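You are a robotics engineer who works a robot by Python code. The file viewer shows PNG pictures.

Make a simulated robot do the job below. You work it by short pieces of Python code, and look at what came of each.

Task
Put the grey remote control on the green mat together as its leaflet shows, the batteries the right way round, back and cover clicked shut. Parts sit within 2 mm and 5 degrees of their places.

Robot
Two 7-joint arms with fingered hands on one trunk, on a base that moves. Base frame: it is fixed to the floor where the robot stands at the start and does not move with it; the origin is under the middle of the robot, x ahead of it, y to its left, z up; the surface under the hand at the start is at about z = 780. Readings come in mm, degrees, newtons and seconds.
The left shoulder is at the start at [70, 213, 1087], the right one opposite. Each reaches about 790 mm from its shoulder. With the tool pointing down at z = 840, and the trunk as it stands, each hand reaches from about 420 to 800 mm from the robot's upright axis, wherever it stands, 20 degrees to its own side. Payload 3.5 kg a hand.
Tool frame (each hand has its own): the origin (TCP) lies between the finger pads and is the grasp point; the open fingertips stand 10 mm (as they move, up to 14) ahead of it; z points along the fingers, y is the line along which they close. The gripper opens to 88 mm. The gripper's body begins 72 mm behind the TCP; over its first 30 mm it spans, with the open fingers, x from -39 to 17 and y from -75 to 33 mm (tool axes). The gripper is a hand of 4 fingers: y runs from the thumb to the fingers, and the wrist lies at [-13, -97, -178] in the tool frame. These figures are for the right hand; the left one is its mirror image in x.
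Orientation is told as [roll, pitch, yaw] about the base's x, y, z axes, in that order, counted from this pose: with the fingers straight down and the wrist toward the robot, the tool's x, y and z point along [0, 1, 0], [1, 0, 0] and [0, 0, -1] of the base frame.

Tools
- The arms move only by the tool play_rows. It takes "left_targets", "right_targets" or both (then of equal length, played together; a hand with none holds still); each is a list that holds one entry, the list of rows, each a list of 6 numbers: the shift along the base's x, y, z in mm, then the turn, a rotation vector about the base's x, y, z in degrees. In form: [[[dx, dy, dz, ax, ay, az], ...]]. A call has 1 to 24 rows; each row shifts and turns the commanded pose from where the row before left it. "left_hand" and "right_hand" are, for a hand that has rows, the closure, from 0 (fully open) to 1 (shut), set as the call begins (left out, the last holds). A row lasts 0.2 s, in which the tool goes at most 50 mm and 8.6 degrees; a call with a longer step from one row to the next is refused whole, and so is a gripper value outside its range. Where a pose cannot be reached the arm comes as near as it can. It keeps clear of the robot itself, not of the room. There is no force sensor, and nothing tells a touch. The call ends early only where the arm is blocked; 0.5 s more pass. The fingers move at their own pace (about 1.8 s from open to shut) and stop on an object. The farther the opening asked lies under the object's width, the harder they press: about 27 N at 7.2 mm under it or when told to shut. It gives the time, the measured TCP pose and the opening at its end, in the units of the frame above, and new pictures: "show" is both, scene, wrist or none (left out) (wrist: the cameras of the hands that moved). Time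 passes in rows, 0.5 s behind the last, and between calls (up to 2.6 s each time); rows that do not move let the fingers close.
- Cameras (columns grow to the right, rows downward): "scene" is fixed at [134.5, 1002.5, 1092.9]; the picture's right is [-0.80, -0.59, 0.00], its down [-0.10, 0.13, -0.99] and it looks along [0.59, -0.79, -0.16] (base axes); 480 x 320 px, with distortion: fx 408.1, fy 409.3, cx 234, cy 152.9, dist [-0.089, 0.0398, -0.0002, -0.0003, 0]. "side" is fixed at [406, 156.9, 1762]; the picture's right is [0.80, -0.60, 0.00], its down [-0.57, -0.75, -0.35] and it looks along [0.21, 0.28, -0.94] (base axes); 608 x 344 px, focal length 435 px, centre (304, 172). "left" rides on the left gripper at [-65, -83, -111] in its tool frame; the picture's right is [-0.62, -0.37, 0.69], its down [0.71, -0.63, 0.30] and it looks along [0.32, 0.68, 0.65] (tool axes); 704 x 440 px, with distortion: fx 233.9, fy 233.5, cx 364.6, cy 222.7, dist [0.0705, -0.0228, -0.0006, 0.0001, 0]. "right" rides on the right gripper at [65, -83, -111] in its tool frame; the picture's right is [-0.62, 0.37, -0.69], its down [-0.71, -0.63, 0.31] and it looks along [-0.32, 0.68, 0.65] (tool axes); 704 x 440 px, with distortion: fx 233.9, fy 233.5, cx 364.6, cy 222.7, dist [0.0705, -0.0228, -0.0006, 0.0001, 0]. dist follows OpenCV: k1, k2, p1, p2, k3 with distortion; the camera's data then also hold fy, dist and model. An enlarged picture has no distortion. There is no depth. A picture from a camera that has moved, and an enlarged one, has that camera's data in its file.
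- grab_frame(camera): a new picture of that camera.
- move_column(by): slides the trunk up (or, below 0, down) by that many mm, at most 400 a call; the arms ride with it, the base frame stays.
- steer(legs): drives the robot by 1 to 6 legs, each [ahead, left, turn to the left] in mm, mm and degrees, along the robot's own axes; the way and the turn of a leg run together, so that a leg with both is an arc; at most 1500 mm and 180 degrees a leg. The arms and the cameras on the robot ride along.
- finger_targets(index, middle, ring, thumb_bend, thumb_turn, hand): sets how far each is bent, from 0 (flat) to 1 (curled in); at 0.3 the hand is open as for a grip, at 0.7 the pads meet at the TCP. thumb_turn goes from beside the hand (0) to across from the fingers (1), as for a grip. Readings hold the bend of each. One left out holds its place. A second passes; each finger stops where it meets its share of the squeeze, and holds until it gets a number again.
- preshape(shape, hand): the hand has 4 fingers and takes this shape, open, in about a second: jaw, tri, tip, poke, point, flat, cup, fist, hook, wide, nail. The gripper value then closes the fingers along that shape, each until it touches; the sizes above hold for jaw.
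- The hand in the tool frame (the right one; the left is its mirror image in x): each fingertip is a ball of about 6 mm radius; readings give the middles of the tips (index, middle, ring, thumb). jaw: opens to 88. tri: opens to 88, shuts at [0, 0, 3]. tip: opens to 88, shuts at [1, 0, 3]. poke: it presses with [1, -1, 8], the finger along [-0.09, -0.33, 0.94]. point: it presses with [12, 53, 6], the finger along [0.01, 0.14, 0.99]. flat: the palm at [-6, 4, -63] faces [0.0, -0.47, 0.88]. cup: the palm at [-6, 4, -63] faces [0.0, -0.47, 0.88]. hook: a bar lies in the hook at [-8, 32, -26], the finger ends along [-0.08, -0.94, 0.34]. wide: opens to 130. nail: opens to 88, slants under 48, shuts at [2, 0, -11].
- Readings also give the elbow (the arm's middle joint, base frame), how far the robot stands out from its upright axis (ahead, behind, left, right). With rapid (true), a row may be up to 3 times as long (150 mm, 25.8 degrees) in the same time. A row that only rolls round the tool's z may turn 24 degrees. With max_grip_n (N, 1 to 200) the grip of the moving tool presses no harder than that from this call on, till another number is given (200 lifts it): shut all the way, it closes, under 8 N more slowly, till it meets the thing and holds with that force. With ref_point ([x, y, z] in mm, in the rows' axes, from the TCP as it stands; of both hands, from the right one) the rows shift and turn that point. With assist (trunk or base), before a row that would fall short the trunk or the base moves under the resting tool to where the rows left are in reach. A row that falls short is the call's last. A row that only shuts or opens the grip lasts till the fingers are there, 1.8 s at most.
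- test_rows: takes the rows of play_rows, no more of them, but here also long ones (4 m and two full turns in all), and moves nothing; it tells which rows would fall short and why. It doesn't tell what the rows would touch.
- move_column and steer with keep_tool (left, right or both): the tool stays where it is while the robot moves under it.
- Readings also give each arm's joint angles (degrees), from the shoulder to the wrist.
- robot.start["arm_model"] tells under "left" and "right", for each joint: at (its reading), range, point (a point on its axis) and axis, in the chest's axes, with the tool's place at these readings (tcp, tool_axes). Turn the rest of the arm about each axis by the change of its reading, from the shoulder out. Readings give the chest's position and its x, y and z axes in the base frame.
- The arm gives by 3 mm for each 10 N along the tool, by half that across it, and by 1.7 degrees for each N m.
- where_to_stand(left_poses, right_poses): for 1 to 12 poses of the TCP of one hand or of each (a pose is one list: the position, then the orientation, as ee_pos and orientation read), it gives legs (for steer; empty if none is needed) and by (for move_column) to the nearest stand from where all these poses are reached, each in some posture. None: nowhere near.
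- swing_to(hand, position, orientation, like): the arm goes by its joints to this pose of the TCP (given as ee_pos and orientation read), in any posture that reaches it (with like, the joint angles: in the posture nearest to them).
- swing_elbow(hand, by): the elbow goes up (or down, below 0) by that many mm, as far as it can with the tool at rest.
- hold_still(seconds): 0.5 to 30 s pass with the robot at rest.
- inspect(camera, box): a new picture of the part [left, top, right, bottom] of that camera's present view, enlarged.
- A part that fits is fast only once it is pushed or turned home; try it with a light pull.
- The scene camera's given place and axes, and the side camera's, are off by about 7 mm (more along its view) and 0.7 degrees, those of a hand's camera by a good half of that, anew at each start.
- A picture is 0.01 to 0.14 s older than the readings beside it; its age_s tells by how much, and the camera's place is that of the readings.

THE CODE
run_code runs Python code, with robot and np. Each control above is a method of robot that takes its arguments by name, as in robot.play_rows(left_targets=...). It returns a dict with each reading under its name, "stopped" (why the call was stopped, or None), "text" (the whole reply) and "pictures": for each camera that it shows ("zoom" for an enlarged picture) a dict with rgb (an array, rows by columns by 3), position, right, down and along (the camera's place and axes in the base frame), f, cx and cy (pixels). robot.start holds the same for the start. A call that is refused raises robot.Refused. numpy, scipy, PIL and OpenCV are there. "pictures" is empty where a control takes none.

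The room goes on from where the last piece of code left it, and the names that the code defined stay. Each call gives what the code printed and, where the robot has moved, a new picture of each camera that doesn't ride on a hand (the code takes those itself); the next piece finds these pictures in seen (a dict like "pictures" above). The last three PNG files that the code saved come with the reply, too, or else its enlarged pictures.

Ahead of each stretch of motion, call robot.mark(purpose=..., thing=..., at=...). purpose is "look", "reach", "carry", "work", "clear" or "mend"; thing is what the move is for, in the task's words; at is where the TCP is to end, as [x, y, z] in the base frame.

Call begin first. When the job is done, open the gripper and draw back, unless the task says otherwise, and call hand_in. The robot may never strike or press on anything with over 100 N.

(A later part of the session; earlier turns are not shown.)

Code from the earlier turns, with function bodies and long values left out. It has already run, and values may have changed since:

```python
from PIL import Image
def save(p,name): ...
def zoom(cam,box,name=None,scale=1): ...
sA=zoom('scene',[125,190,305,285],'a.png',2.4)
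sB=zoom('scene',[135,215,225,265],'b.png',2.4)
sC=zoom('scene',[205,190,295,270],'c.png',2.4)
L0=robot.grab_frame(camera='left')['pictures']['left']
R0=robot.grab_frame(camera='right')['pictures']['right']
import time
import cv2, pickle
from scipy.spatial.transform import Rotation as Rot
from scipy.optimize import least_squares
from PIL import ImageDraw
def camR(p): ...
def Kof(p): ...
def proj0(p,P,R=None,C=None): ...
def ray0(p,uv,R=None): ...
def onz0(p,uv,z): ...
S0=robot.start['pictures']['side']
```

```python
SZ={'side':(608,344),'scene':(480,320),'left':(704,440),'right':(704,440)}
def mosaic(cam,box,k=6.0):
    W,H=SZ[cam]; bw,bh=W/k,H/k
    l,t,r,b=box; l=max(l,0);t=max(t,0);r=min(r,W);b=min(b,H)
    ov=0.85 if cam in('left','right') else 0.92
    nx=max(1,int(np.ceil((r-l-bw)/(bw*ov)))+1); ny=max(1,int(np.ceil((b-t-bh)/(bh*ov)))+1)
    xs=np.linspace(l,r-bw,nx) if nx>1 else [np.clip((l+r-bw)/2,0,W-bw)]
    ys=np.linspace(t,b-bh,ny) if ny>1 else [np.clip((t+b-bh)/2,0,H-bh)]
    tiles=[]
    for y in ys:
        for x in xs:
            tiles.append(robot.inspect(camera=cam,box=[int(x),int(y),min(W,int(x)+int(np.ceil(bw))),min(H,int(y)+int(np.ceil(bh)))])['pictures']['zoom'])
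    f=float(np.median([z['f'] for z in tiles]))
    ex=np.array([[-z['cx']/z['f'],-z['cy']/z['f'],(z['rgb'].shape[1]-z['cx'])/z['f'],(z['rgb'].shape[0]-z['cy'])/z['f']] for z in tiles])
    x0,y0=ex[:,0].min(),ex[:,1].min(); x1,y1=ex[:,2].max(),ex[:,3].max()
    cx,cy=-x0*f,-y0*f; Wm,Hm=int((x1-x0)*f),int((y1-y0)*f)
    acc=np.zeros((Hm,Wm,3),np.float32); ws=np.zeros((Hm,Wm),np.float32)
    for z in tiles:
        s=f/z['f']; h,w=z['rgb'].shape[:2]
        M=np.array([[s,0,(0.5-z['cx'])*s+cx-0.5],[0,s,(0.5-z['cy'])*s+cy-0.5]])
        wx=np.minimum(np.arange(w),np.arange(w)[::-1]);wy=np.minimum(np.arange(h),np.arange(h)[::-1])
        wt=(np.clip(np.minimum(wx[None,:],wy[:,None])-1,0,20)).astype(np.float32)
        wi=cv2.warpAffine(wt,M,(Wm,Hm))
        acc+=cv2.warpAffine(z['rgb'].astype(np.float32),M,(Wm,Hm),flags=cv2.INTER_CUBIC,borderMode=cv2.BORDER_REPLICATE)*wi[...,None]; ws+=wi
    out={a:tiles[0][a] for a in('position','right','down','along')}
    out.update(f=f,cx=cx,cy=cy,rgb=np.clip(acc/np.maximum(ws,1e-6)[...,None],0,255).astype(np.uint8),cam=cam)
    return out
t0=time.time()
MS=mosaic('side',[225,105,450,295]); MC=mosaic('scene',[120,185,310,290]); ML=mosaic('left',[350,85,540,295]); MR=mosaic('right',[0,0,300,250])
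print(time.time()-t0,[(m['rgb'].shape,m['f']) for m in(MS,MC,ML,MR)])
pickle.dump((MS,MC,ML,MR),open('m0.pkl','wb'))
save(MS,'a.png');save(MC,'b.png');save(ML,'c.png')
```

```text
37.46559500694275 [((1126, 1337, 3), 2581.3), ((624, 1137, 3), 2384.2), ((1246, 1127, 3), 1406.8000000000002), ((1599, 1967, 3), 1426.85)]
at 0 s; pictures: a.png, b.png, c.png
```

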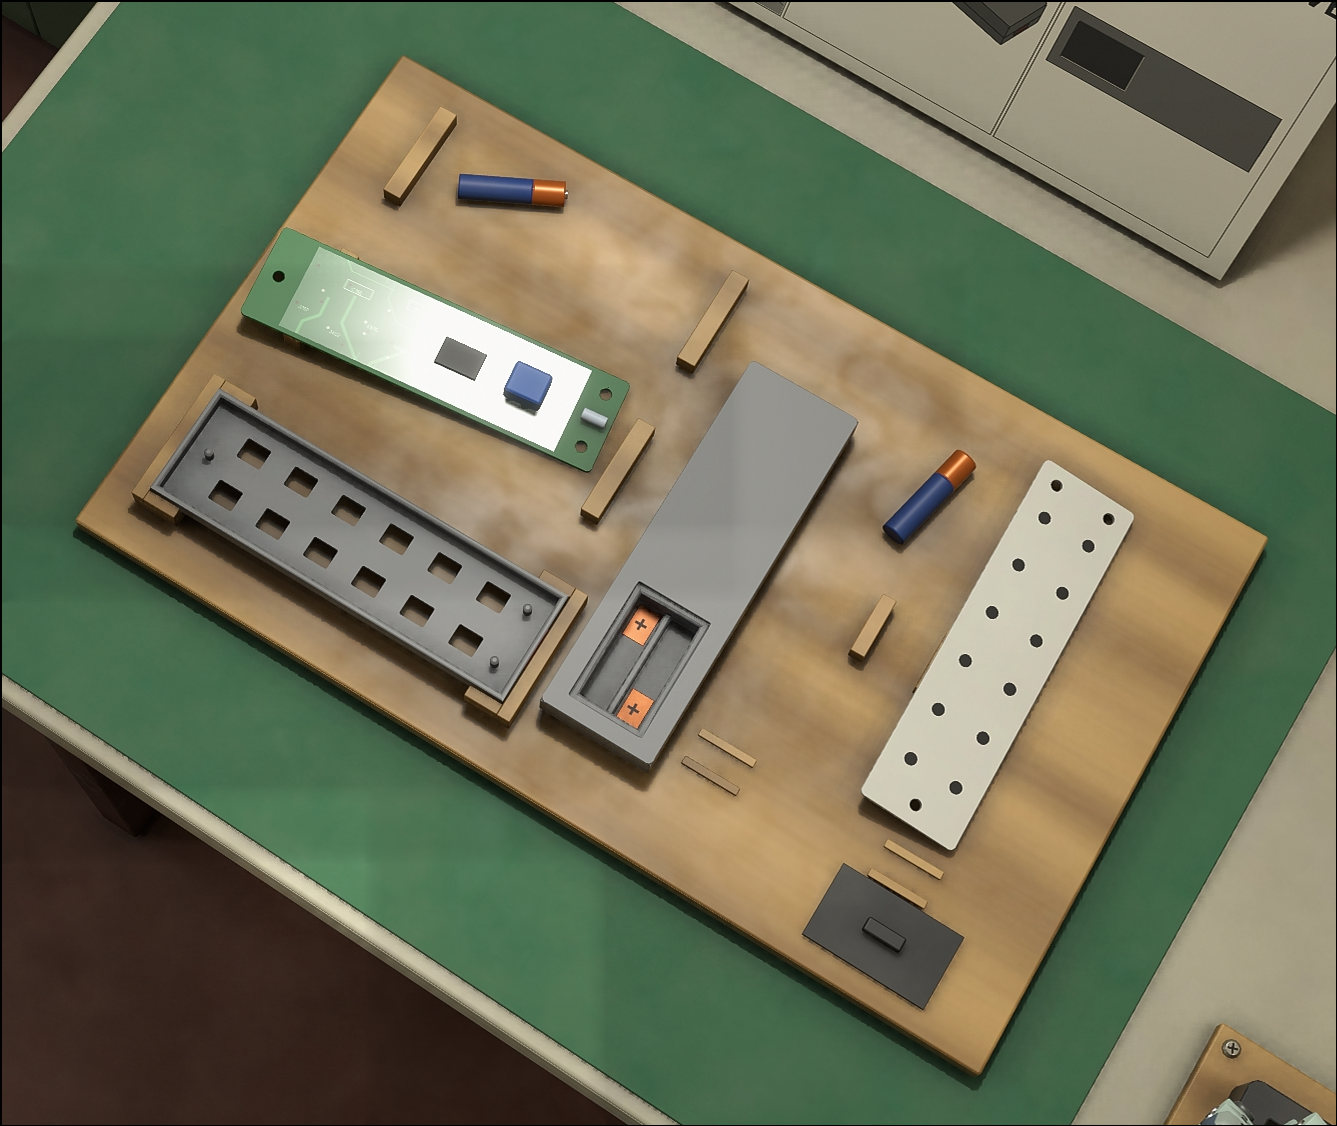

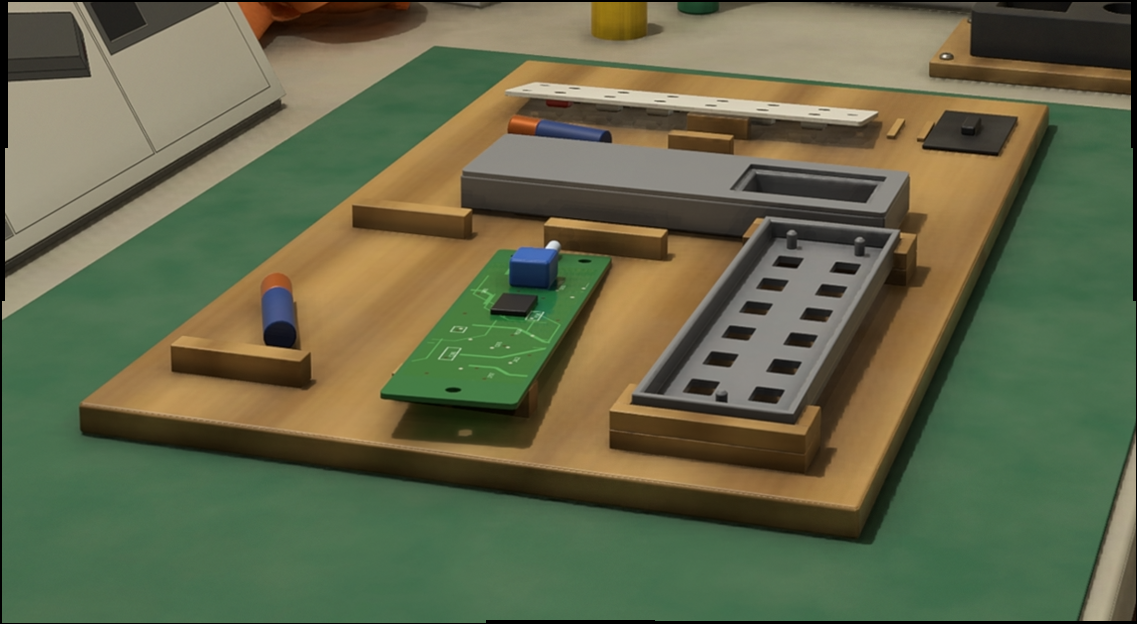

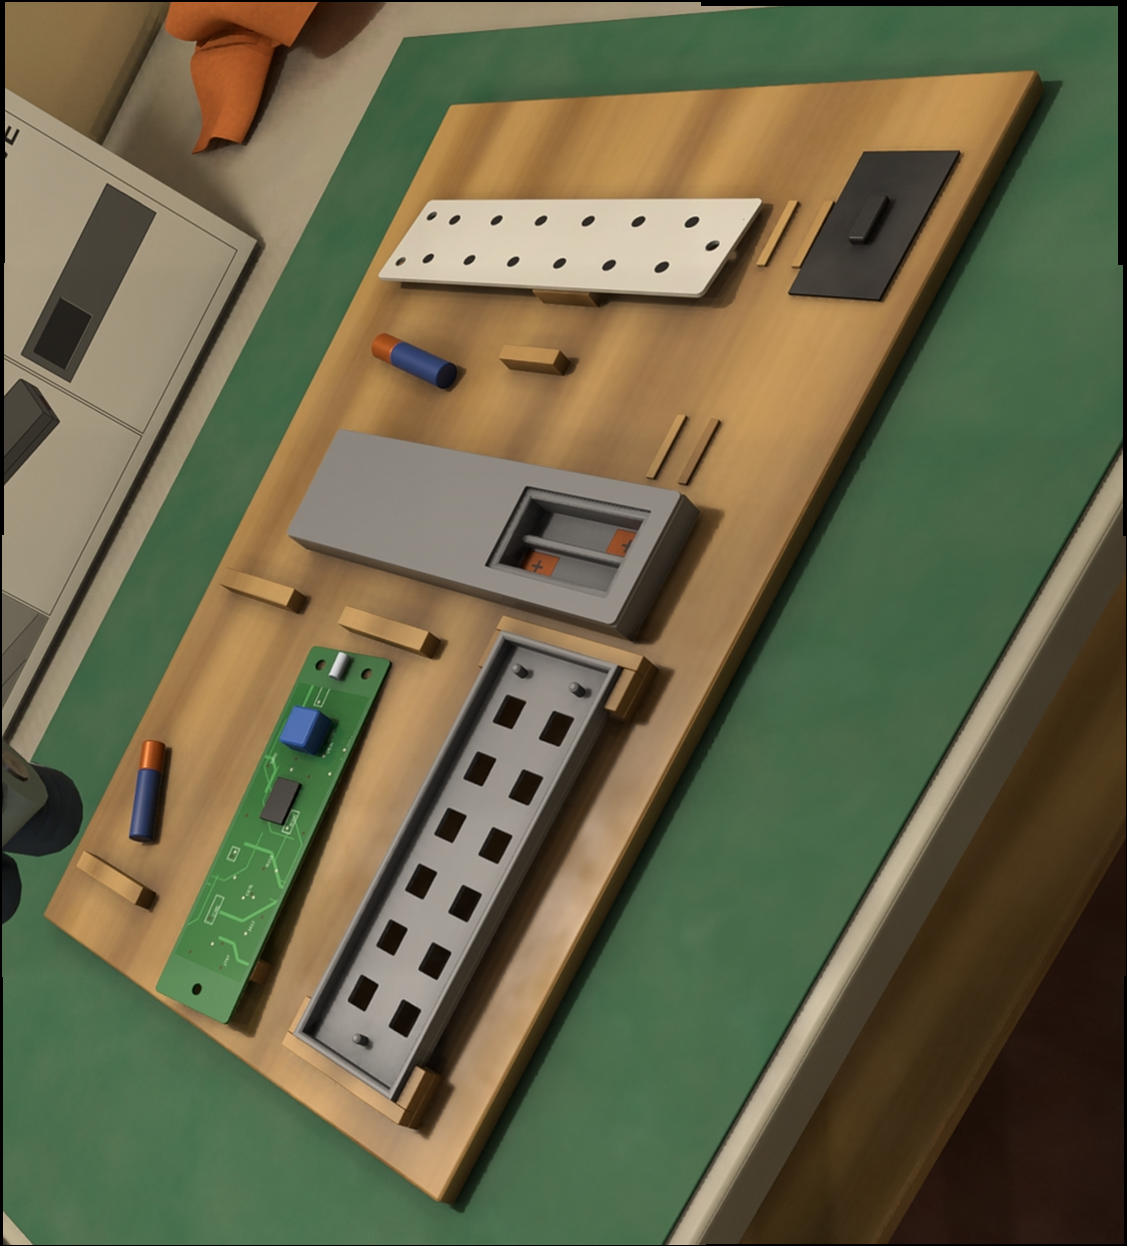

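```python
save(MR,'a.png')
```

```text
at 0 s; pictures: a.png
```

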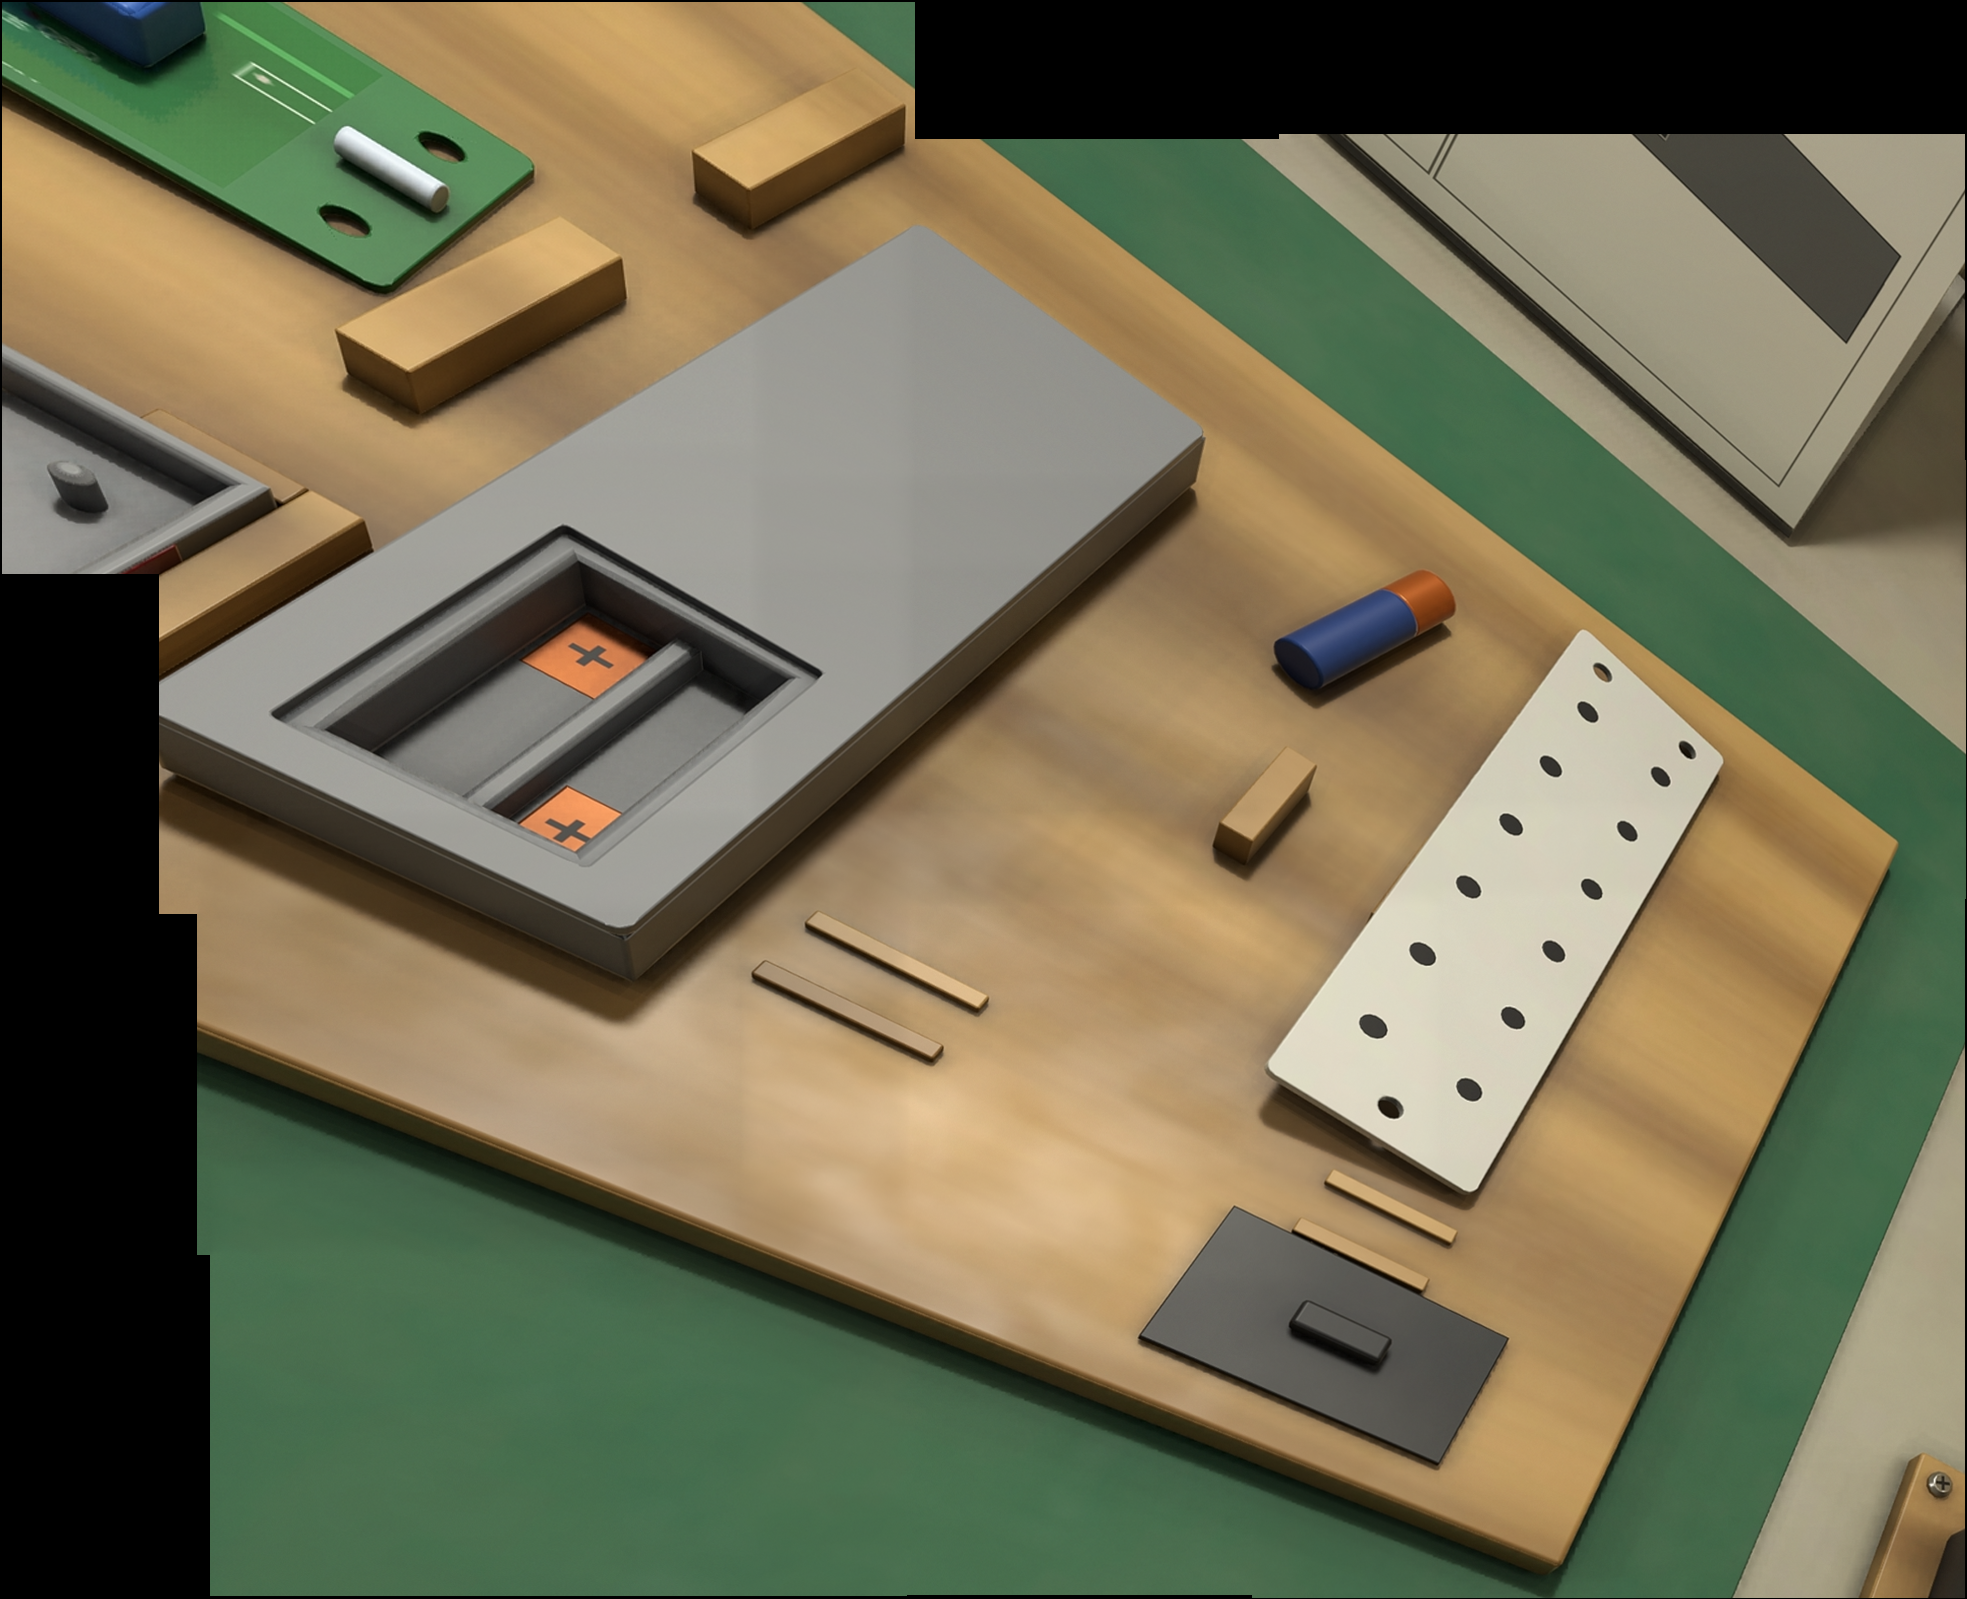

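```python
def mk(**kw):
    d={}
    for k,v in kw.items():
        if isinstance(v,list):
            for i,q in enumerate(v):
                if q is not None: d[f'{k}{i}']=np.array(q,float)
        else: d[k]=np.array(v,float)
    return d
oS=mk(B=[(403,56),(1268,538),(978,1073),(76,522)],mA=[(1044,518),(1018,565),(992,612),(965,660),(938,709),(910,758)],mB=[(1088,546),(1062,593),(1036,641),(1009,689),(983,738),(955,787)],mh=[(915,804),(1056,485),(1108,519)],ph=[(278,276),(605,394),(581,446)],plus=[(641,624),(633,709)],cv=[(843,864),(963,937),(923,1008),(802,934)],kF=[(254,453),(301,481),(348,510),(396,539),(444,568),(493,597)],kN=[(225,495),(272,523),(320,552),(368,581),(417,610),(466,640)],peg=[(208,454),(527,608),(494,661)])
oL=mk(B=[(44,914),(451,105),(1035,71),(443,1200)],mA=[(428,258),(469,260),(513,261),(559,263),(609,265),(661,267)],mB=[(454,219),(496,220),(541,220),(588,221),(638,221),(692,222)],mh=[(712,245),(400,261),(431,216)],ph=[(196,988),(320,665),(366,673)],plus=[(538,566),(626,545)],cv=[(789,293),(863,152),(960,151),(881,299)],kF=[(363,992),(391,937),(421,881),(450,825),(480,768),(509,711)],kN=[(404,1018),(434,961),(464,903),(495,845),(525,787),(556,728)],peg=[(358,1039),(518,668),(575,687)])
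oR=mk(B=[None,(1898,843),(1561,1562)],mA=[(1587,711),(1550,766),(1511,824),(1468,886),(1422,953),(1373,1026)],mB=[(1660,776),(1627,831),(1591,889),(1553,951),(1513,1017),(1469,1089)],mh=[(1390,1107),(1602,672),(1687,749)],ph=[None,(441,146),(344,220)],plus=[(591,656),(568,831)],cv=[(1234,1206),(1508,1338),(1438,1463),(1139,1336)],peg=[None,(67,468)])
oC=mk(B=[(80,406),(527,61),(1048,104),(860,510)],ph=[(453,389),None,(584,261)],cv=[(923,149),(953,111),(1017,115),(999,152)],kF=[(701,386),(721,358),(739,332),(756,307),(772,284),(787,262)],kN=[(766,395),(783,366),(800,340),(816,314),(831,291),(845,268)],peg=[(721,391),(792,231),(860,238)])
def blob(img,uv,r,dark=True):
    g=img.astype(float).mean(2); u,v=int(round(uv[0])),int(round(uv[1]))
    w=g[v-r:v+r+1,u-r:u+r+1]; 
    if not dark: w=-w
    bg=np.median(np.r_[w[0],w[-1],w[:,0],w[:,-1]]); fg=np.median(w[r-2:r+3,r-2:r+3])
    a=np.clip((bg-w)/(bg-fg),0,1); n,lab=cv2.connectedComponents((a>0.5).astype(np.uint8))
    m=cv2.dilate((lab==lab[r,r]).astype(np.uint8),np.ones((3,3),np.uint8)); a=np.clip((a-0.2)/0.6,0,1)*m
    yy,xx=np.mgrid[-r:r+1,-r:r+1]
    return np.array([u+(a*xx).sum()/a.sum()+0.5,v+(a*yy).sum()/a.sum()+0.5])
for M,o,r in((MS,oS,12),(ML,oL,12),(MR,oR,22),(MC,oC,0)):
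    for k in o:
        if k[:2] in('mA','mB'): q=blob(M['rgb'],o[k],r); o[k]=q
        else: o[k]=o[k]+0.3
views=[(MS,oS,'side'),(MC,oC,'scene'),(ML,oL,'left'),(MR,oR,'right')]
names=sorted(oS)
def unpackcam(p,x):
    R=camR(p)@Rot.from_rotvec(np.radians(x[3:6])).as_matrix().T
    return R,np.array(p['position'])+x[:3]
def res(x):
    r=[];P=x[24:].reshape(-1,3)
    for i,(M,o,n) in enumerate(views):
        R,C=unpackcam(M,x[6*i:6*i+6]); ks=list(o)
        sg=np.array([0.3 if k[:2] in('mA','mB') else 1.0 for k in ks])[:,None]
        r.append(((proj0(M,P[[names.index(k) for k in ks]],R,C)-np.array([o[k] for k in ks]))/sg).ravel())
        s=1 if i<2 else 0.55
        r.append(x[6*i:6*i+3]/(4.5*s)); r.append(x[6*i+3:6*i+6]/(0.42*s))
    zb=P[[names.index(f'B{i}') for i in range(4)],2]; r.append((zb-zb.mean())/0.1)
    return np.concatenate(r)
x0=np.r_[np.zeros(24),np.concatenate([onz0(MS,oS[k],800)[0] for k in names])]
sol=least_squares(res,x0); x=sol.x
print(sol.cost*2,len(res(x))-len(x)); print(x[:24].reshape(4,6))
PT=dict(zip(names,x[24:].reshape(-1,3)))
for k in names: print(k,PT[k],[ (n,np.round(proj0(M,PT[k],*unpackcam(M,x[6*i:6*i+6]))[0]-o[k],1).tolist()) for i,(M,o,n) in enumerate(views) if k in o])
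```

```text
102.68647731916168 149
[[-4.04  3.09 -4.12 -0.39  0.54 -0.42]
 [-3.37  2.9  -2.39  0.12  0.3   0.33]
 [ 2.49 -0.84  2.44  0.03 -0.06 -0.23]
 [-0.25 -0.97 -0.47  0.08  0.05  0.22]]
B0 [679.77 572.8  793.56] [('side', [0.4, 0.3]), ('scene', [-0.4, 0.1]), ('left', [0.5, 0.4])]
B1 [820.48 200.96 793.53] [('side', [-0.1, -0.4]), ('scene', [1.0, 0.3]), ('left', [-0.3, 0.1]), ('right', [0.4, -0.2])]
B2 [597.79 117.19 793.55] [('side', [1.3, -0.3]), ('scene', [0.7, 0.7]), ('left', [-0.1, -0.5]), ('right', [-0.7, -0.2])]
B3 [456.33 488.64 793.52] [('side', [0.1, 0.9]), ('scene', [0.0, -0.3]), ('left', [-0.8, 0.2])]
cv0 [607.72 205.16 794.82] [('side', [0.4, -1.4]), ('scene', [-0.2, -1.5]), ('left', [-0.2, 1.2]), ('right', [-0.0, 1.3])]
cv1 [624.34 157.25 796.31] [('side', [-0.1, 0.8]), ('scene', [-5.1, -1.8]), ('left', [1.4, -0.6]), ('right', [-1.2, 0.9])]
cv2 [595.98 146.8  795.95] [('side', [-0.0, 0.9]), ('scene', [2.0, 1.2]), ('left', [-1.1, -0.2]), ('right', [0.3, -0.7])]
cv3 [578.42 194.46 795.82] [('side', [-0.1, -0.2]), ('scene', [0.7, 0.2]), ('left', [-1.1, -0.1]), ('right', [0.1, 0.5])]
kF0 [526.79 466.28 803.27] [('side', [-0.1, 0.6]), ('scene', [-0.3, -0.0]), ('left', [-0.2, 0.0])]
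kF1 [534.38 445.92 803.45] [('side', [-0.6, 0.5]), ('scene', [-0.8, -0.3]), ('left', [0.4, -0.2])]
kF2 [542.07 425.36 803.24] [('side', [-0.1, 0.3]), ('scene', [-0.2, -0.0]), ('left', [-0.1, 0.0])]
kF3 [549.85 404.87 803.21] [('side', [-0.2, -0.2]), ('scene', [0.0, 0.1]), ('left', [0.1, -0.2])]
kF4 [557.68 384.3  802.95] [('side', [0.3, -0.2]), ('scene', [0.4, 0.1]), ('left', [-0.2, 0.2])]
kF5 [565.65 363.84 802.78] [('side', [0.4, -0.4]), ('scene', [0.3, -0.0]), ('left', [0.1, 0.3])]
kN0 [508.02 459.52 803.1 ] [('side', [-0.1, -0.2]), ('scene', [-0.3, -0.3]), ('left', [0.6, 0.2])]
kN1 [515.79 439.14 803.23] [('side', [0.0, -0.1]), ('scene', [0.1, 0.0]), ('left', [-0.0, -0.0])]
kN2 [523.61 418.55 803.01] [('side', [-0.0, -0.2]), ('scene', [-0.3, -0.2]), ('left', [0.5, 0.2])]
kN3 [531.28 397.91 803.12] [('side', [0.0, 0.1]), ('scene', [-0.0, -0.0]), ('left', [-0.1, 0.0])]
kN4 [539.16 377.46 802.83] [('side', [-0.4, 0.1]), ('scene', [-0.5, -0.2]), ('left', [0.4, -0.1])]
kN5 [546.96 356.77 802.79] [('side', [-0.2, -0.2]), ('scene', [-0.2, -0.1]), ('left', [0.3, -0.1])]
mA0 [753.05 258.8  804.29] [('side', [0.1, 0.0]), ('left', [-0.1, -0.0]), ('right', [-0.1, 0.0])]
mA1 [732.59 250.86 804.27] [('side', [0.1, 0.0]), ('left', [-0.0, -0.0]), ('right', [-0.0, 0.0])]
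mA2 [712.12 242.92 804.26] [('side', [0.0, 0.0]), ('left', [-0.0, 0.0]), ('right', [-0.0, -0.0])]
mA3 [691.65 234.97 804.26] [('side', [0.0, 0.0]), ('left', [0.0, 0.0]), ('right', [0.0, -0.0])]
mA4 [671.16 227.04 804.24] [('side', [-0.1, -0.0]), ('left', [0.1, 0.0]), ('right', [0.1, -0.0])]
mA5 [650.69 219.1  804.23] [('side', [-0.1, -0.0]), ('left', [0.1, 0.0]), ('right', [0.1, -0.1])]
mB0 [760.15 240.49 800.66] [('side', [0.0, 0.0]), ('left', [-0.1, -0.0]), ('right', [-0.0, 0.0])]
mB1 [739.65 232.55 800.67] [('side', [-0.0, 0.0]), ('left', [-0.1, -0.0]), ('right', [-0.0, 0.0])]
mB2 [719.2  224.61 800.64] [('side', [-0.0, 0.0]), ('left', [-0.0, 0.0]), ('right', [0.0, 0.0])]
mB3 [698.72 216.67 800.65] [('side', [-0.1, -0.0]), ('left', [-0.0, 0.0]), ('right', [0.0, 0.0])]
mB4 [678.26 208.72 800.63] [('side', [-0.0, -0.0]), ('left', [0.0, -0.0]), ('right', [0.0, -0.0])]
mB5 [657.82 200.78 800.59] [('side', [-0.1, -0.1]), ('left', [0.1, 0.0]), ('right', [0.0, -0.0])]
mh0 [641.15 204.99 802.56] [('side', [0.2, 0.6]), ('left', [0.2, 0.3]), ('right', [0.1, -0.4])]
mh1 [765.31 265.81 804.73] [('side', [0.2, 0.3]), ('left', [0.1, 0.3]), ('right', [0.0, -0.2])]
mh2 [773.74 243.87 800.53] [('side', [0.2, -0.2]), ('left', [0.1, -0.3]), ('right', [-0.3, 0.0])]
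peg0 [512.09 475.68 808.48] [('side', [-0.2, -1.0]), ('scene', [1.4, 0.9]), ('left', [-0.9, -1.1])]
peg1 [572.15 351.25 808.64] [('side', [0.3, -0.2]), ('scene', [0.5, 0.5]), ('left', [-2.1, -0.9]), ('right', [-0.3, 0.7])]
peg2 [549.53 342.78 808.49] [('side', [-0.2, -0.3]), ('scene', [1.0, 0.8]), ('left', [-0.8, -0.9])]
ph0 [577.57 519.31 807.37] [('side', [0.3, 0.3]), ('scene', [-0.3, -0.3]), ('left', [0.2, 0.5])]
ph1 [652.62 403.76 796.72] [('side', [0.5, -0.4]), ('left', [0.1, -0.2]), ('right', [-0.2, 0.1])]
ph2 [631.4  392.45 796.71] [('side', [0.2, 0.1]), ('scene', [0.3, 0.2]), ('left', [0.2, 0.3]), ('right', [0.2, -0.3])]
plus0 [604.58 321.8  797.69] [('side', [-0.2, 0.3]), ('left', [-0.3, 0.1]), ('right', [0.1, 0.0])]
plus1 [581.55 297.81 798.01] [('side', [0.2, -0.1]), ('left', [2.0, 0.5]), ('right', [0.3, -0.9])]
at 0 s; pictures: none, as the robot has not moved
```

```python
def setcam(M,R,C):
    M['R']=R; M['C']=C
for i,(M,o,n) in enumerate(views): setcam(M,*unpackcam(M,x[6*i:6*i+6]))
xBA=x.copy()
def proj(M,P): return proj0(M,P,M.get('R'),M.get('C'))
def ray(M,uv): return ray0(M,uv,M.get('R'))
def Cc(M): return M['C'] if 'C' in M else np.array(M['position'])
def onplane(M,uv,p0,n):
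    d=ray(M,uv); C=Cc(M); return C+d*(((np.array(p0)-C)@n)/(d@n))[:,None]
def onz(M,uv,z): return onplane(M,uv,[0,0,z],np.array([0,0,1.]))
def tri(obs):
    A=np.zeros((3,3));b=np.zeros(3)
    for M,uv in obs:
        d=ray(M,uv)[0];Q=np.eye(3)-np.outer(d,d);A+=Q;b+=Q@Cc(M)
    P=np.linalg.solve(A,b); return P,[np.round(proj(M,P)[0]-uv,1).tolist() for M,uv in obs]
def T_(R,p):
    T=np.eye(4);T[:3,:3]=R;T[:3,3]=p;return T
def ap(T,P): return np.atleast_2d(np.array(P,float))@T[:3,:3].T+T[:3,3]
inv=np.linalg.inv
def Rz(a): return Rot.from_euler('z',a,degrees=True).as_matrix()
def Rx(a): return Rot.from_euler('x',a,degrees=True).as_matrix()
def Ry(a): return Rot.from_euler('y',a,degrees=True).as_matrix()
def kabsch(A,B):
    A=np.array(A,float);B=np.array(B,float);a,b=A.mean(0),B.mean(0);U,S,Vt=np.linalg.svd((B-b).T@(A-a));D=np.diag([1,1,np.linalg.det(U@Vt)]);R=U@D@Vt
    return T_(R,b-R@a)
def ortho(M,T,xr,yr,z=0,s=8,grid=5,lab=10):
    xs=xr[0]+(np.arange(int((xr[1]-xr[0])*s))+.5)/s; ys=yr[1]-(np.arange(int((yr[1]-yr[0])*s))+.5)/s
    X,Y=np.meshgrid(xs,ys); uv=proj(M,ap(T,np.c_[X.ravel(),Y.ravel(),np.full(X.size,z)]))-0.5
    im=cv2.remap(M['rgb'],uv[:,0].reshape(X.shape).astype(np.float32),uv[:,1].reshape(X.shape).astype(np.float32),cv2.INTER_CUBIC)
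    if not grid: return im
    I=Image.fromarray(im);d=ImageDraw.Draw(I)
    for gx in np.arange(np.ceil(xr[0]/grid)*grid,xr[1],grid):
        for gy in np.arange(np.ceil(yr[0]/grid)*grid,yr[1],grid):
            u,v=(gx-xr[0])*s,(yr[1]-gy)*s; d.point([(u,v),(u-1,v),(u,v-1),(u-1,v-1)],fill=(255,0,255))
        if gx%lab==0: d.text(((gx-xr[0])*s-6,1),str(int(gx)),fill=(255,255,0))
    for gy in np.arange(np.ceil(yr[0]/lab)*lab,yr[1],lab): d.text((1,(yr[1]-gy)*s-5),str(int(gy)),fill=(255,255,0))
    return np.array(I)
def sv(ims,name,ax=0):
    if not isinstance(ims,list): ims=[ims]
    m=max(i.shape[1-ax] for i in ims)
    ims=[np.pad(i,((0,0),(0,m-i.shape[1]),(0,0)) if ax==0 else ((0,m-i.shape[0]),(0,0),(0,0))) for i in ims]
    Image.fromarray(np.concatenate(ims,ax)).save(name)
def eul(T): return Rot.from_matrix(T[:3,:3]).as_euler('xyz',degrees=True)
# part frames: x along the length toward the two-peg end, z up, origin at centre of key grid
kx=(np.arange(6)-2.5)*22
Tsh=kabsch([[a,10,0] for a in kx]+[[a,-10,0] for a in kx],[PT[f'kF{i}'] for i in range(6)]+[PT[f'kN{i}'] for i in range(6)])
Tmat=kabsch([[a,10,0] for a in kx[::-1]]+[[a,-10,0] for a in kx[::-1]],[PT[f'mA{i}'] for i in range(6)]+[PT[f'mB{i}'] for i in range(6)])
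print(Tsh[:3,3],eul(Tsh),ap(inv(Tsh),[PT[f'peg{i}'] for i in range(3)]))
print(Tmat[:3,3],eul(Tmat),ap(inv(Tmat),[PT[f'mh{i}'] for i in range(3)]))
Tsh=T_(Rz(eul(Tsh)[2]),Tsh[:3,3])
HO=np.array([[-68.5,0,0],[69,11.9,0],[69,-11.9,0]])
Tpcb=kabsch(HO,[PT[f'ph{i}'] for i in range(3)]); print(Tpcb[:3,3],eul(Tpcb),ap(inv(Tpcb),[PT[f'ph{i}'] for i in range(3)]))
sv([ortho(m,Tsh,(-90,90),(-32,32),0,7) for m in(MS,ML)],'a.png')
sv([ortho(m,Tmat,(-90,90),(-30,30),0,7) for m in(MS,ML,MR)],'b.png')
sv([ortho(m,Tpcb,(-90,90),(-30,30),0,7) for m in(MS,ML,MC)],'c.png')
```

```text
[536.77 411.66 803.08] [  0.4    0.25 -69.28] [[-68.64  -0.4    5.11]
 [ 68.99  11.76   5.78]
 [ 68.92 -12.39   5.79]]
[705.42 229.79 802.45] [10.44 -0.03 21.2 ] [[-68.89   0.15   0.13]
 [ 68.86  12.13   0.05]
 [ 68.79 -11.75   0.17]]
[609.68 458.9  802.06] [  0.01   4.44 -62.  ] [[-68.62   0.     0.  ]
 [ 69.05  12.02   0.  ]
 [ 69.07 -12.03   0.  ]]
at 0 s; pictures: a.png, b.png, c.png
```

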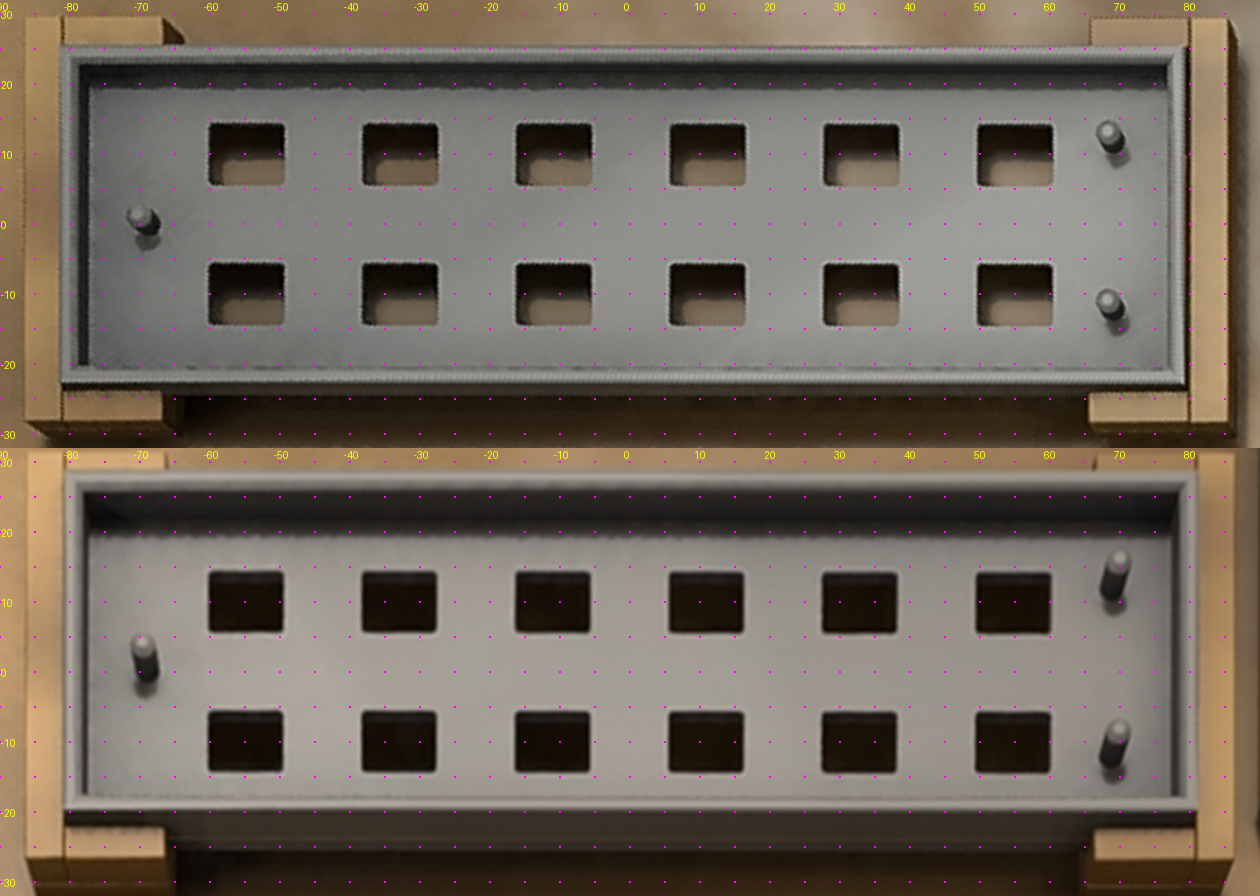

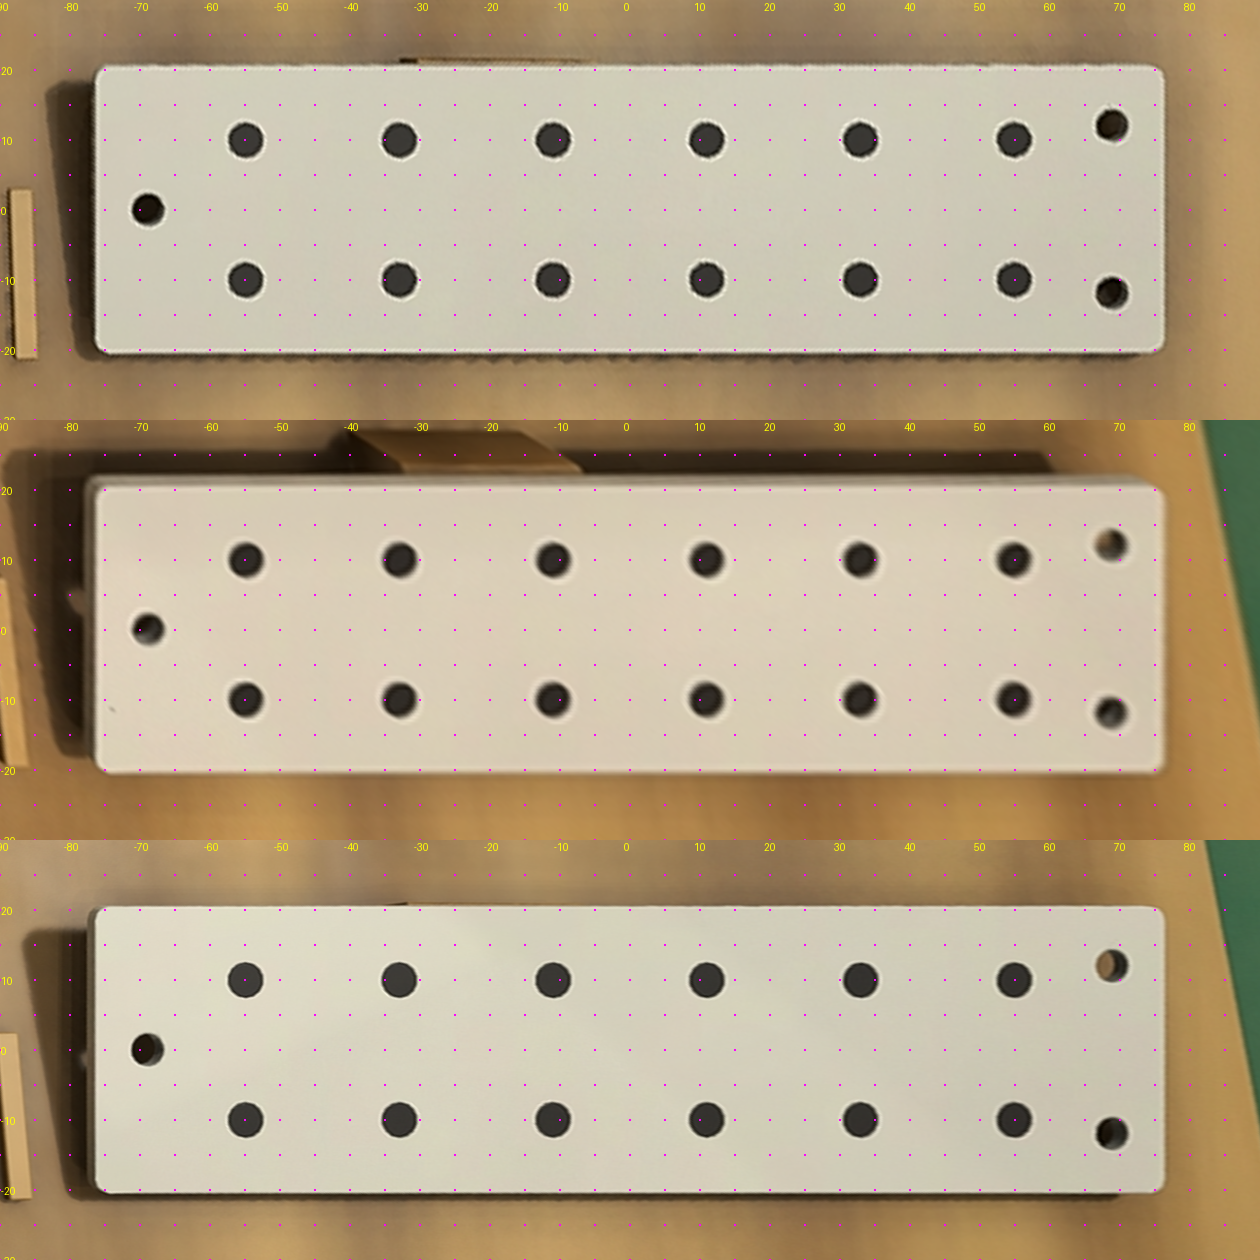

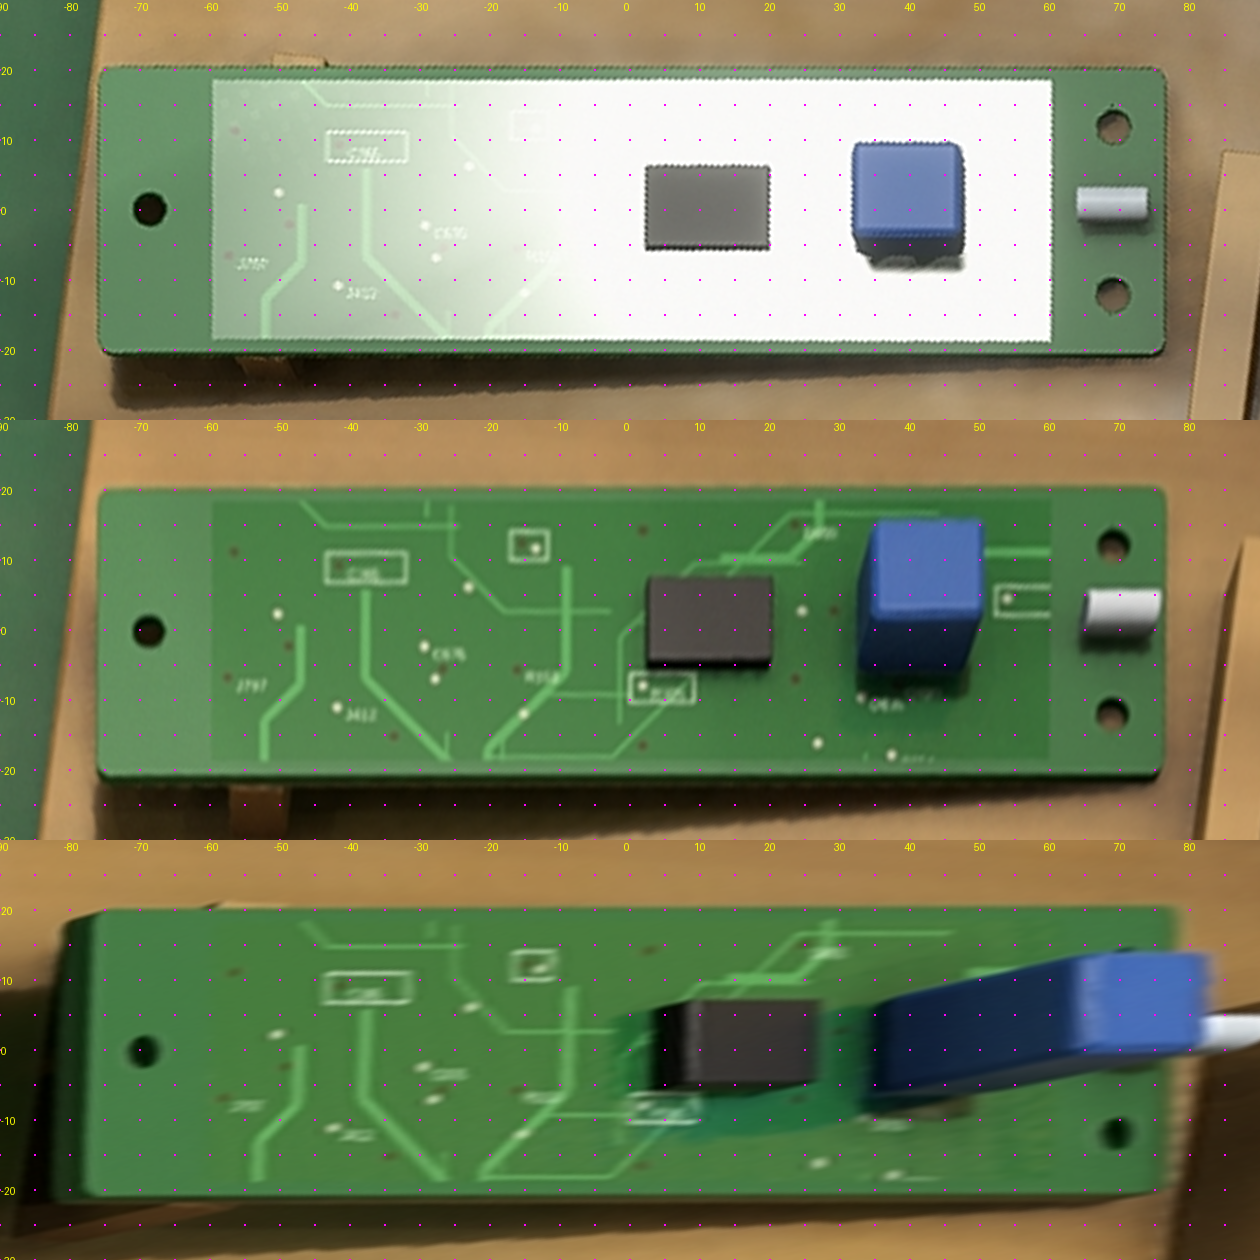

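```python
def tr(**kw):
    V=dict(S=MS,C=MC,L=ML,R=MR); return tri([(V[k],np.array(v)+.3) for k,v in kw.items()])
Q={}
Q['rim0']=tr(S=(220,390),L=(294,1032),C=(633,403)); Q['rim1']=tr(S=(569,596),L=(503,630),C=(766,218),R=(272,487)); Q['rim2']=tr(S=(503,702),L=(622,665),C=(900,230));Q['rim3']=tr(S=(151,487),L=(392,1098),C=(797,416))
for k in Q: print(k,ap(inv(Tsh),Q[k][0]),Q[k][1])
Q2={}
Q2['bk0']=tr(S=(752,359),L=(287,534),R=(918,222),C=(459,173));Q2['bk1']=tr(S=(859,421),L=(339,429),R=(1207,433));Q2['bk2']=tr(S=(650,765),L=(685,492),R=(626,932),C=(910,173));Q2['bk3']=tr(S=(539,702),L=(613,624),C=(888,211))
Q2['op0']=tr(S=(639,581),L=(485,566),R=(565,524),C=(730,190));Q2['op1']=tr(S=(711,623),L=(525,487),R=(824,674),C=(751,166));Q2['op2']=tr(S=(642,737),L=(652,511),R=(585,866),C=(890,176));Q2['op3']=tr(S=(569,695),L=(607,596),R=(270,713),C=(873,202))
for k in Q2: print(k,Q2[k])
Tb=kabsch([[80,24,0],[80,-24,0],[-80,-24,0],[-80,24,0]],[Q2[f'bk{i}'][0] for i in range(4)]); print(Tb[:3,3],eul(Tb))
for k in Q2: print(k,ap(inv(Tb),Q2[k][0]))
print(ap(inv(Tb),[PT['plus0'],PT['plus1']]))
Tcv=kabsch([[-25.5,15.5,0],[25.5,15.5,0],[25.5,-15.5,0],[-25.5,-15.5,0]],[PT[f'cv{i}'] for i in range(4)]);Tcv=T_(Rz(eul(Tcv)[2]),np.r_[Tcv[:2,3],795.6]);print(Tcv[:3,3],eul(Tcv))
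sv([ortho(m,Tb,(-90,90),(-32,32),0,7) for m in(MS,ML,MR)],'a.png')
sv([ortho(m,Tcv,(-35,35),(-22,25),0,9) for m in(MS,ML,MR)],'b.png')
Tv=Tsh@T_(Rx(90),[0,-24,0]); Te=Tsh@T_(Rz(-90)@Rx(90),[-80,0,0]); Tbv=Tb@T_(Rz(180)@Rx(90),[0,24,0]); Tmv=Tmat@T_(Rz(180)@Rx(90),[0,20.5,0])
sv([ortho(ML,Tv,(-90,90),(-12,12),0,7),ortho(MC,Te,(-40,40),(-12,12),0,14),ortho(MC,Tbv,(-90,90),(-20,8),0,7),ortho(MC,Tmv,(-90,90),(-20,8),0,7),ortho(MR,Tb@T_(Rx(90),[0,-24,0]),(-90,90),(-20,8),0,7),ortho(MR,Tb@T_(Rz(-90)@Rx(90),[-80,0,0]),(-40,40),(-20,8),0,14)],'c.png')
```

```text
rim0 [[-79.27  24.1    4.17]] [[0.3, -0.1], [2.5, 1.8], [-2.4, -2.5]]
rim1 [[80.02 24.04  5.57]] [[-0.1, -0.1], [-0.5, -0.2], [-0.3, -0.2], [-0.7, 2.3]]
rim2 [[ 80.24 -24.21   5.57]] [[-0.0, 0.1], [-1.6, -0.8], [1.2, 1.0]]
rim3 [[-79.22 -24.25   5.93]] [[-0.4, 1.7], [0.7, 0.8], [-3.1, -1.4]]
bk0 (array([703.6 , 376.61, 809.95]), [[0.0, 0.2], [-1.2, 0.6], [2.0, 1.9], [0.7, 0.1]])
bk1 (array([720.25, 331.62, 810.06]), [[0.0, -0.4], [0.6, -0.2], [-0.4, -0.5]])
bk2 (array([571.03, 275.51, 809.99]), [[0.5, 0.5], [-1.9, 0.3], [-1.5, 2.3], [0.1, -0.0]])
bk3 (array([553.08, 319.8 , 811.48]), [[-0.1, -1.4], [1.8, -0.1], [-0.1, -0.4]])
op0 (array([611.87, 333.28, 810.57]), [[-0.1, 0.1], [-0.0, -0.5], [-1.4, 0.2], [-0.4, 0.1]])
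op1 (array([623.3 , 304.09, 809.85]), [[-0.3, -0.1], [1.1, -0.3], [-0.4, -0.5], [-0.7, -0.3]])
op2 (array([574.45, 285.5 , 810.89]), [[-1.1, 1.4], [0.1, -0.8], [-1.2, 0.6], [-2.0, -0.3]])
op3 (array([563.19, 314.63, 811.33]), [[-0.3, 0.3], [0.4, -0.4], [-2.6, 1.7], [-1.6, -0.6]])
[636.99 325.88 810.37] [ 0.82  0.26 20.69]
bk0 [[80.23 23.92 -0.4 ]]
bk1 [[ 79.92 -24.05   0.4 ]]
bk2 [[-79.5  -23.83  -0.4 ]]
bk3 [[-80.65  23.96   0.4 ]]
op0 [[-20.89  15.79  -0.12]]
op1 [[-20.51 -15.56  -0.39]]
op2 [[-72.78 -15.69   0.41]]
op3 [[-73.02  15.55   0.41]]
[[-31.71   7.44 -12.93]
 [-61.73  -6.86 -12.54]]
[601.62 175.92 795.6 ] [  0.     0.   -70.19]
at 0 s; pictures: a.png, b.png, c.png
```

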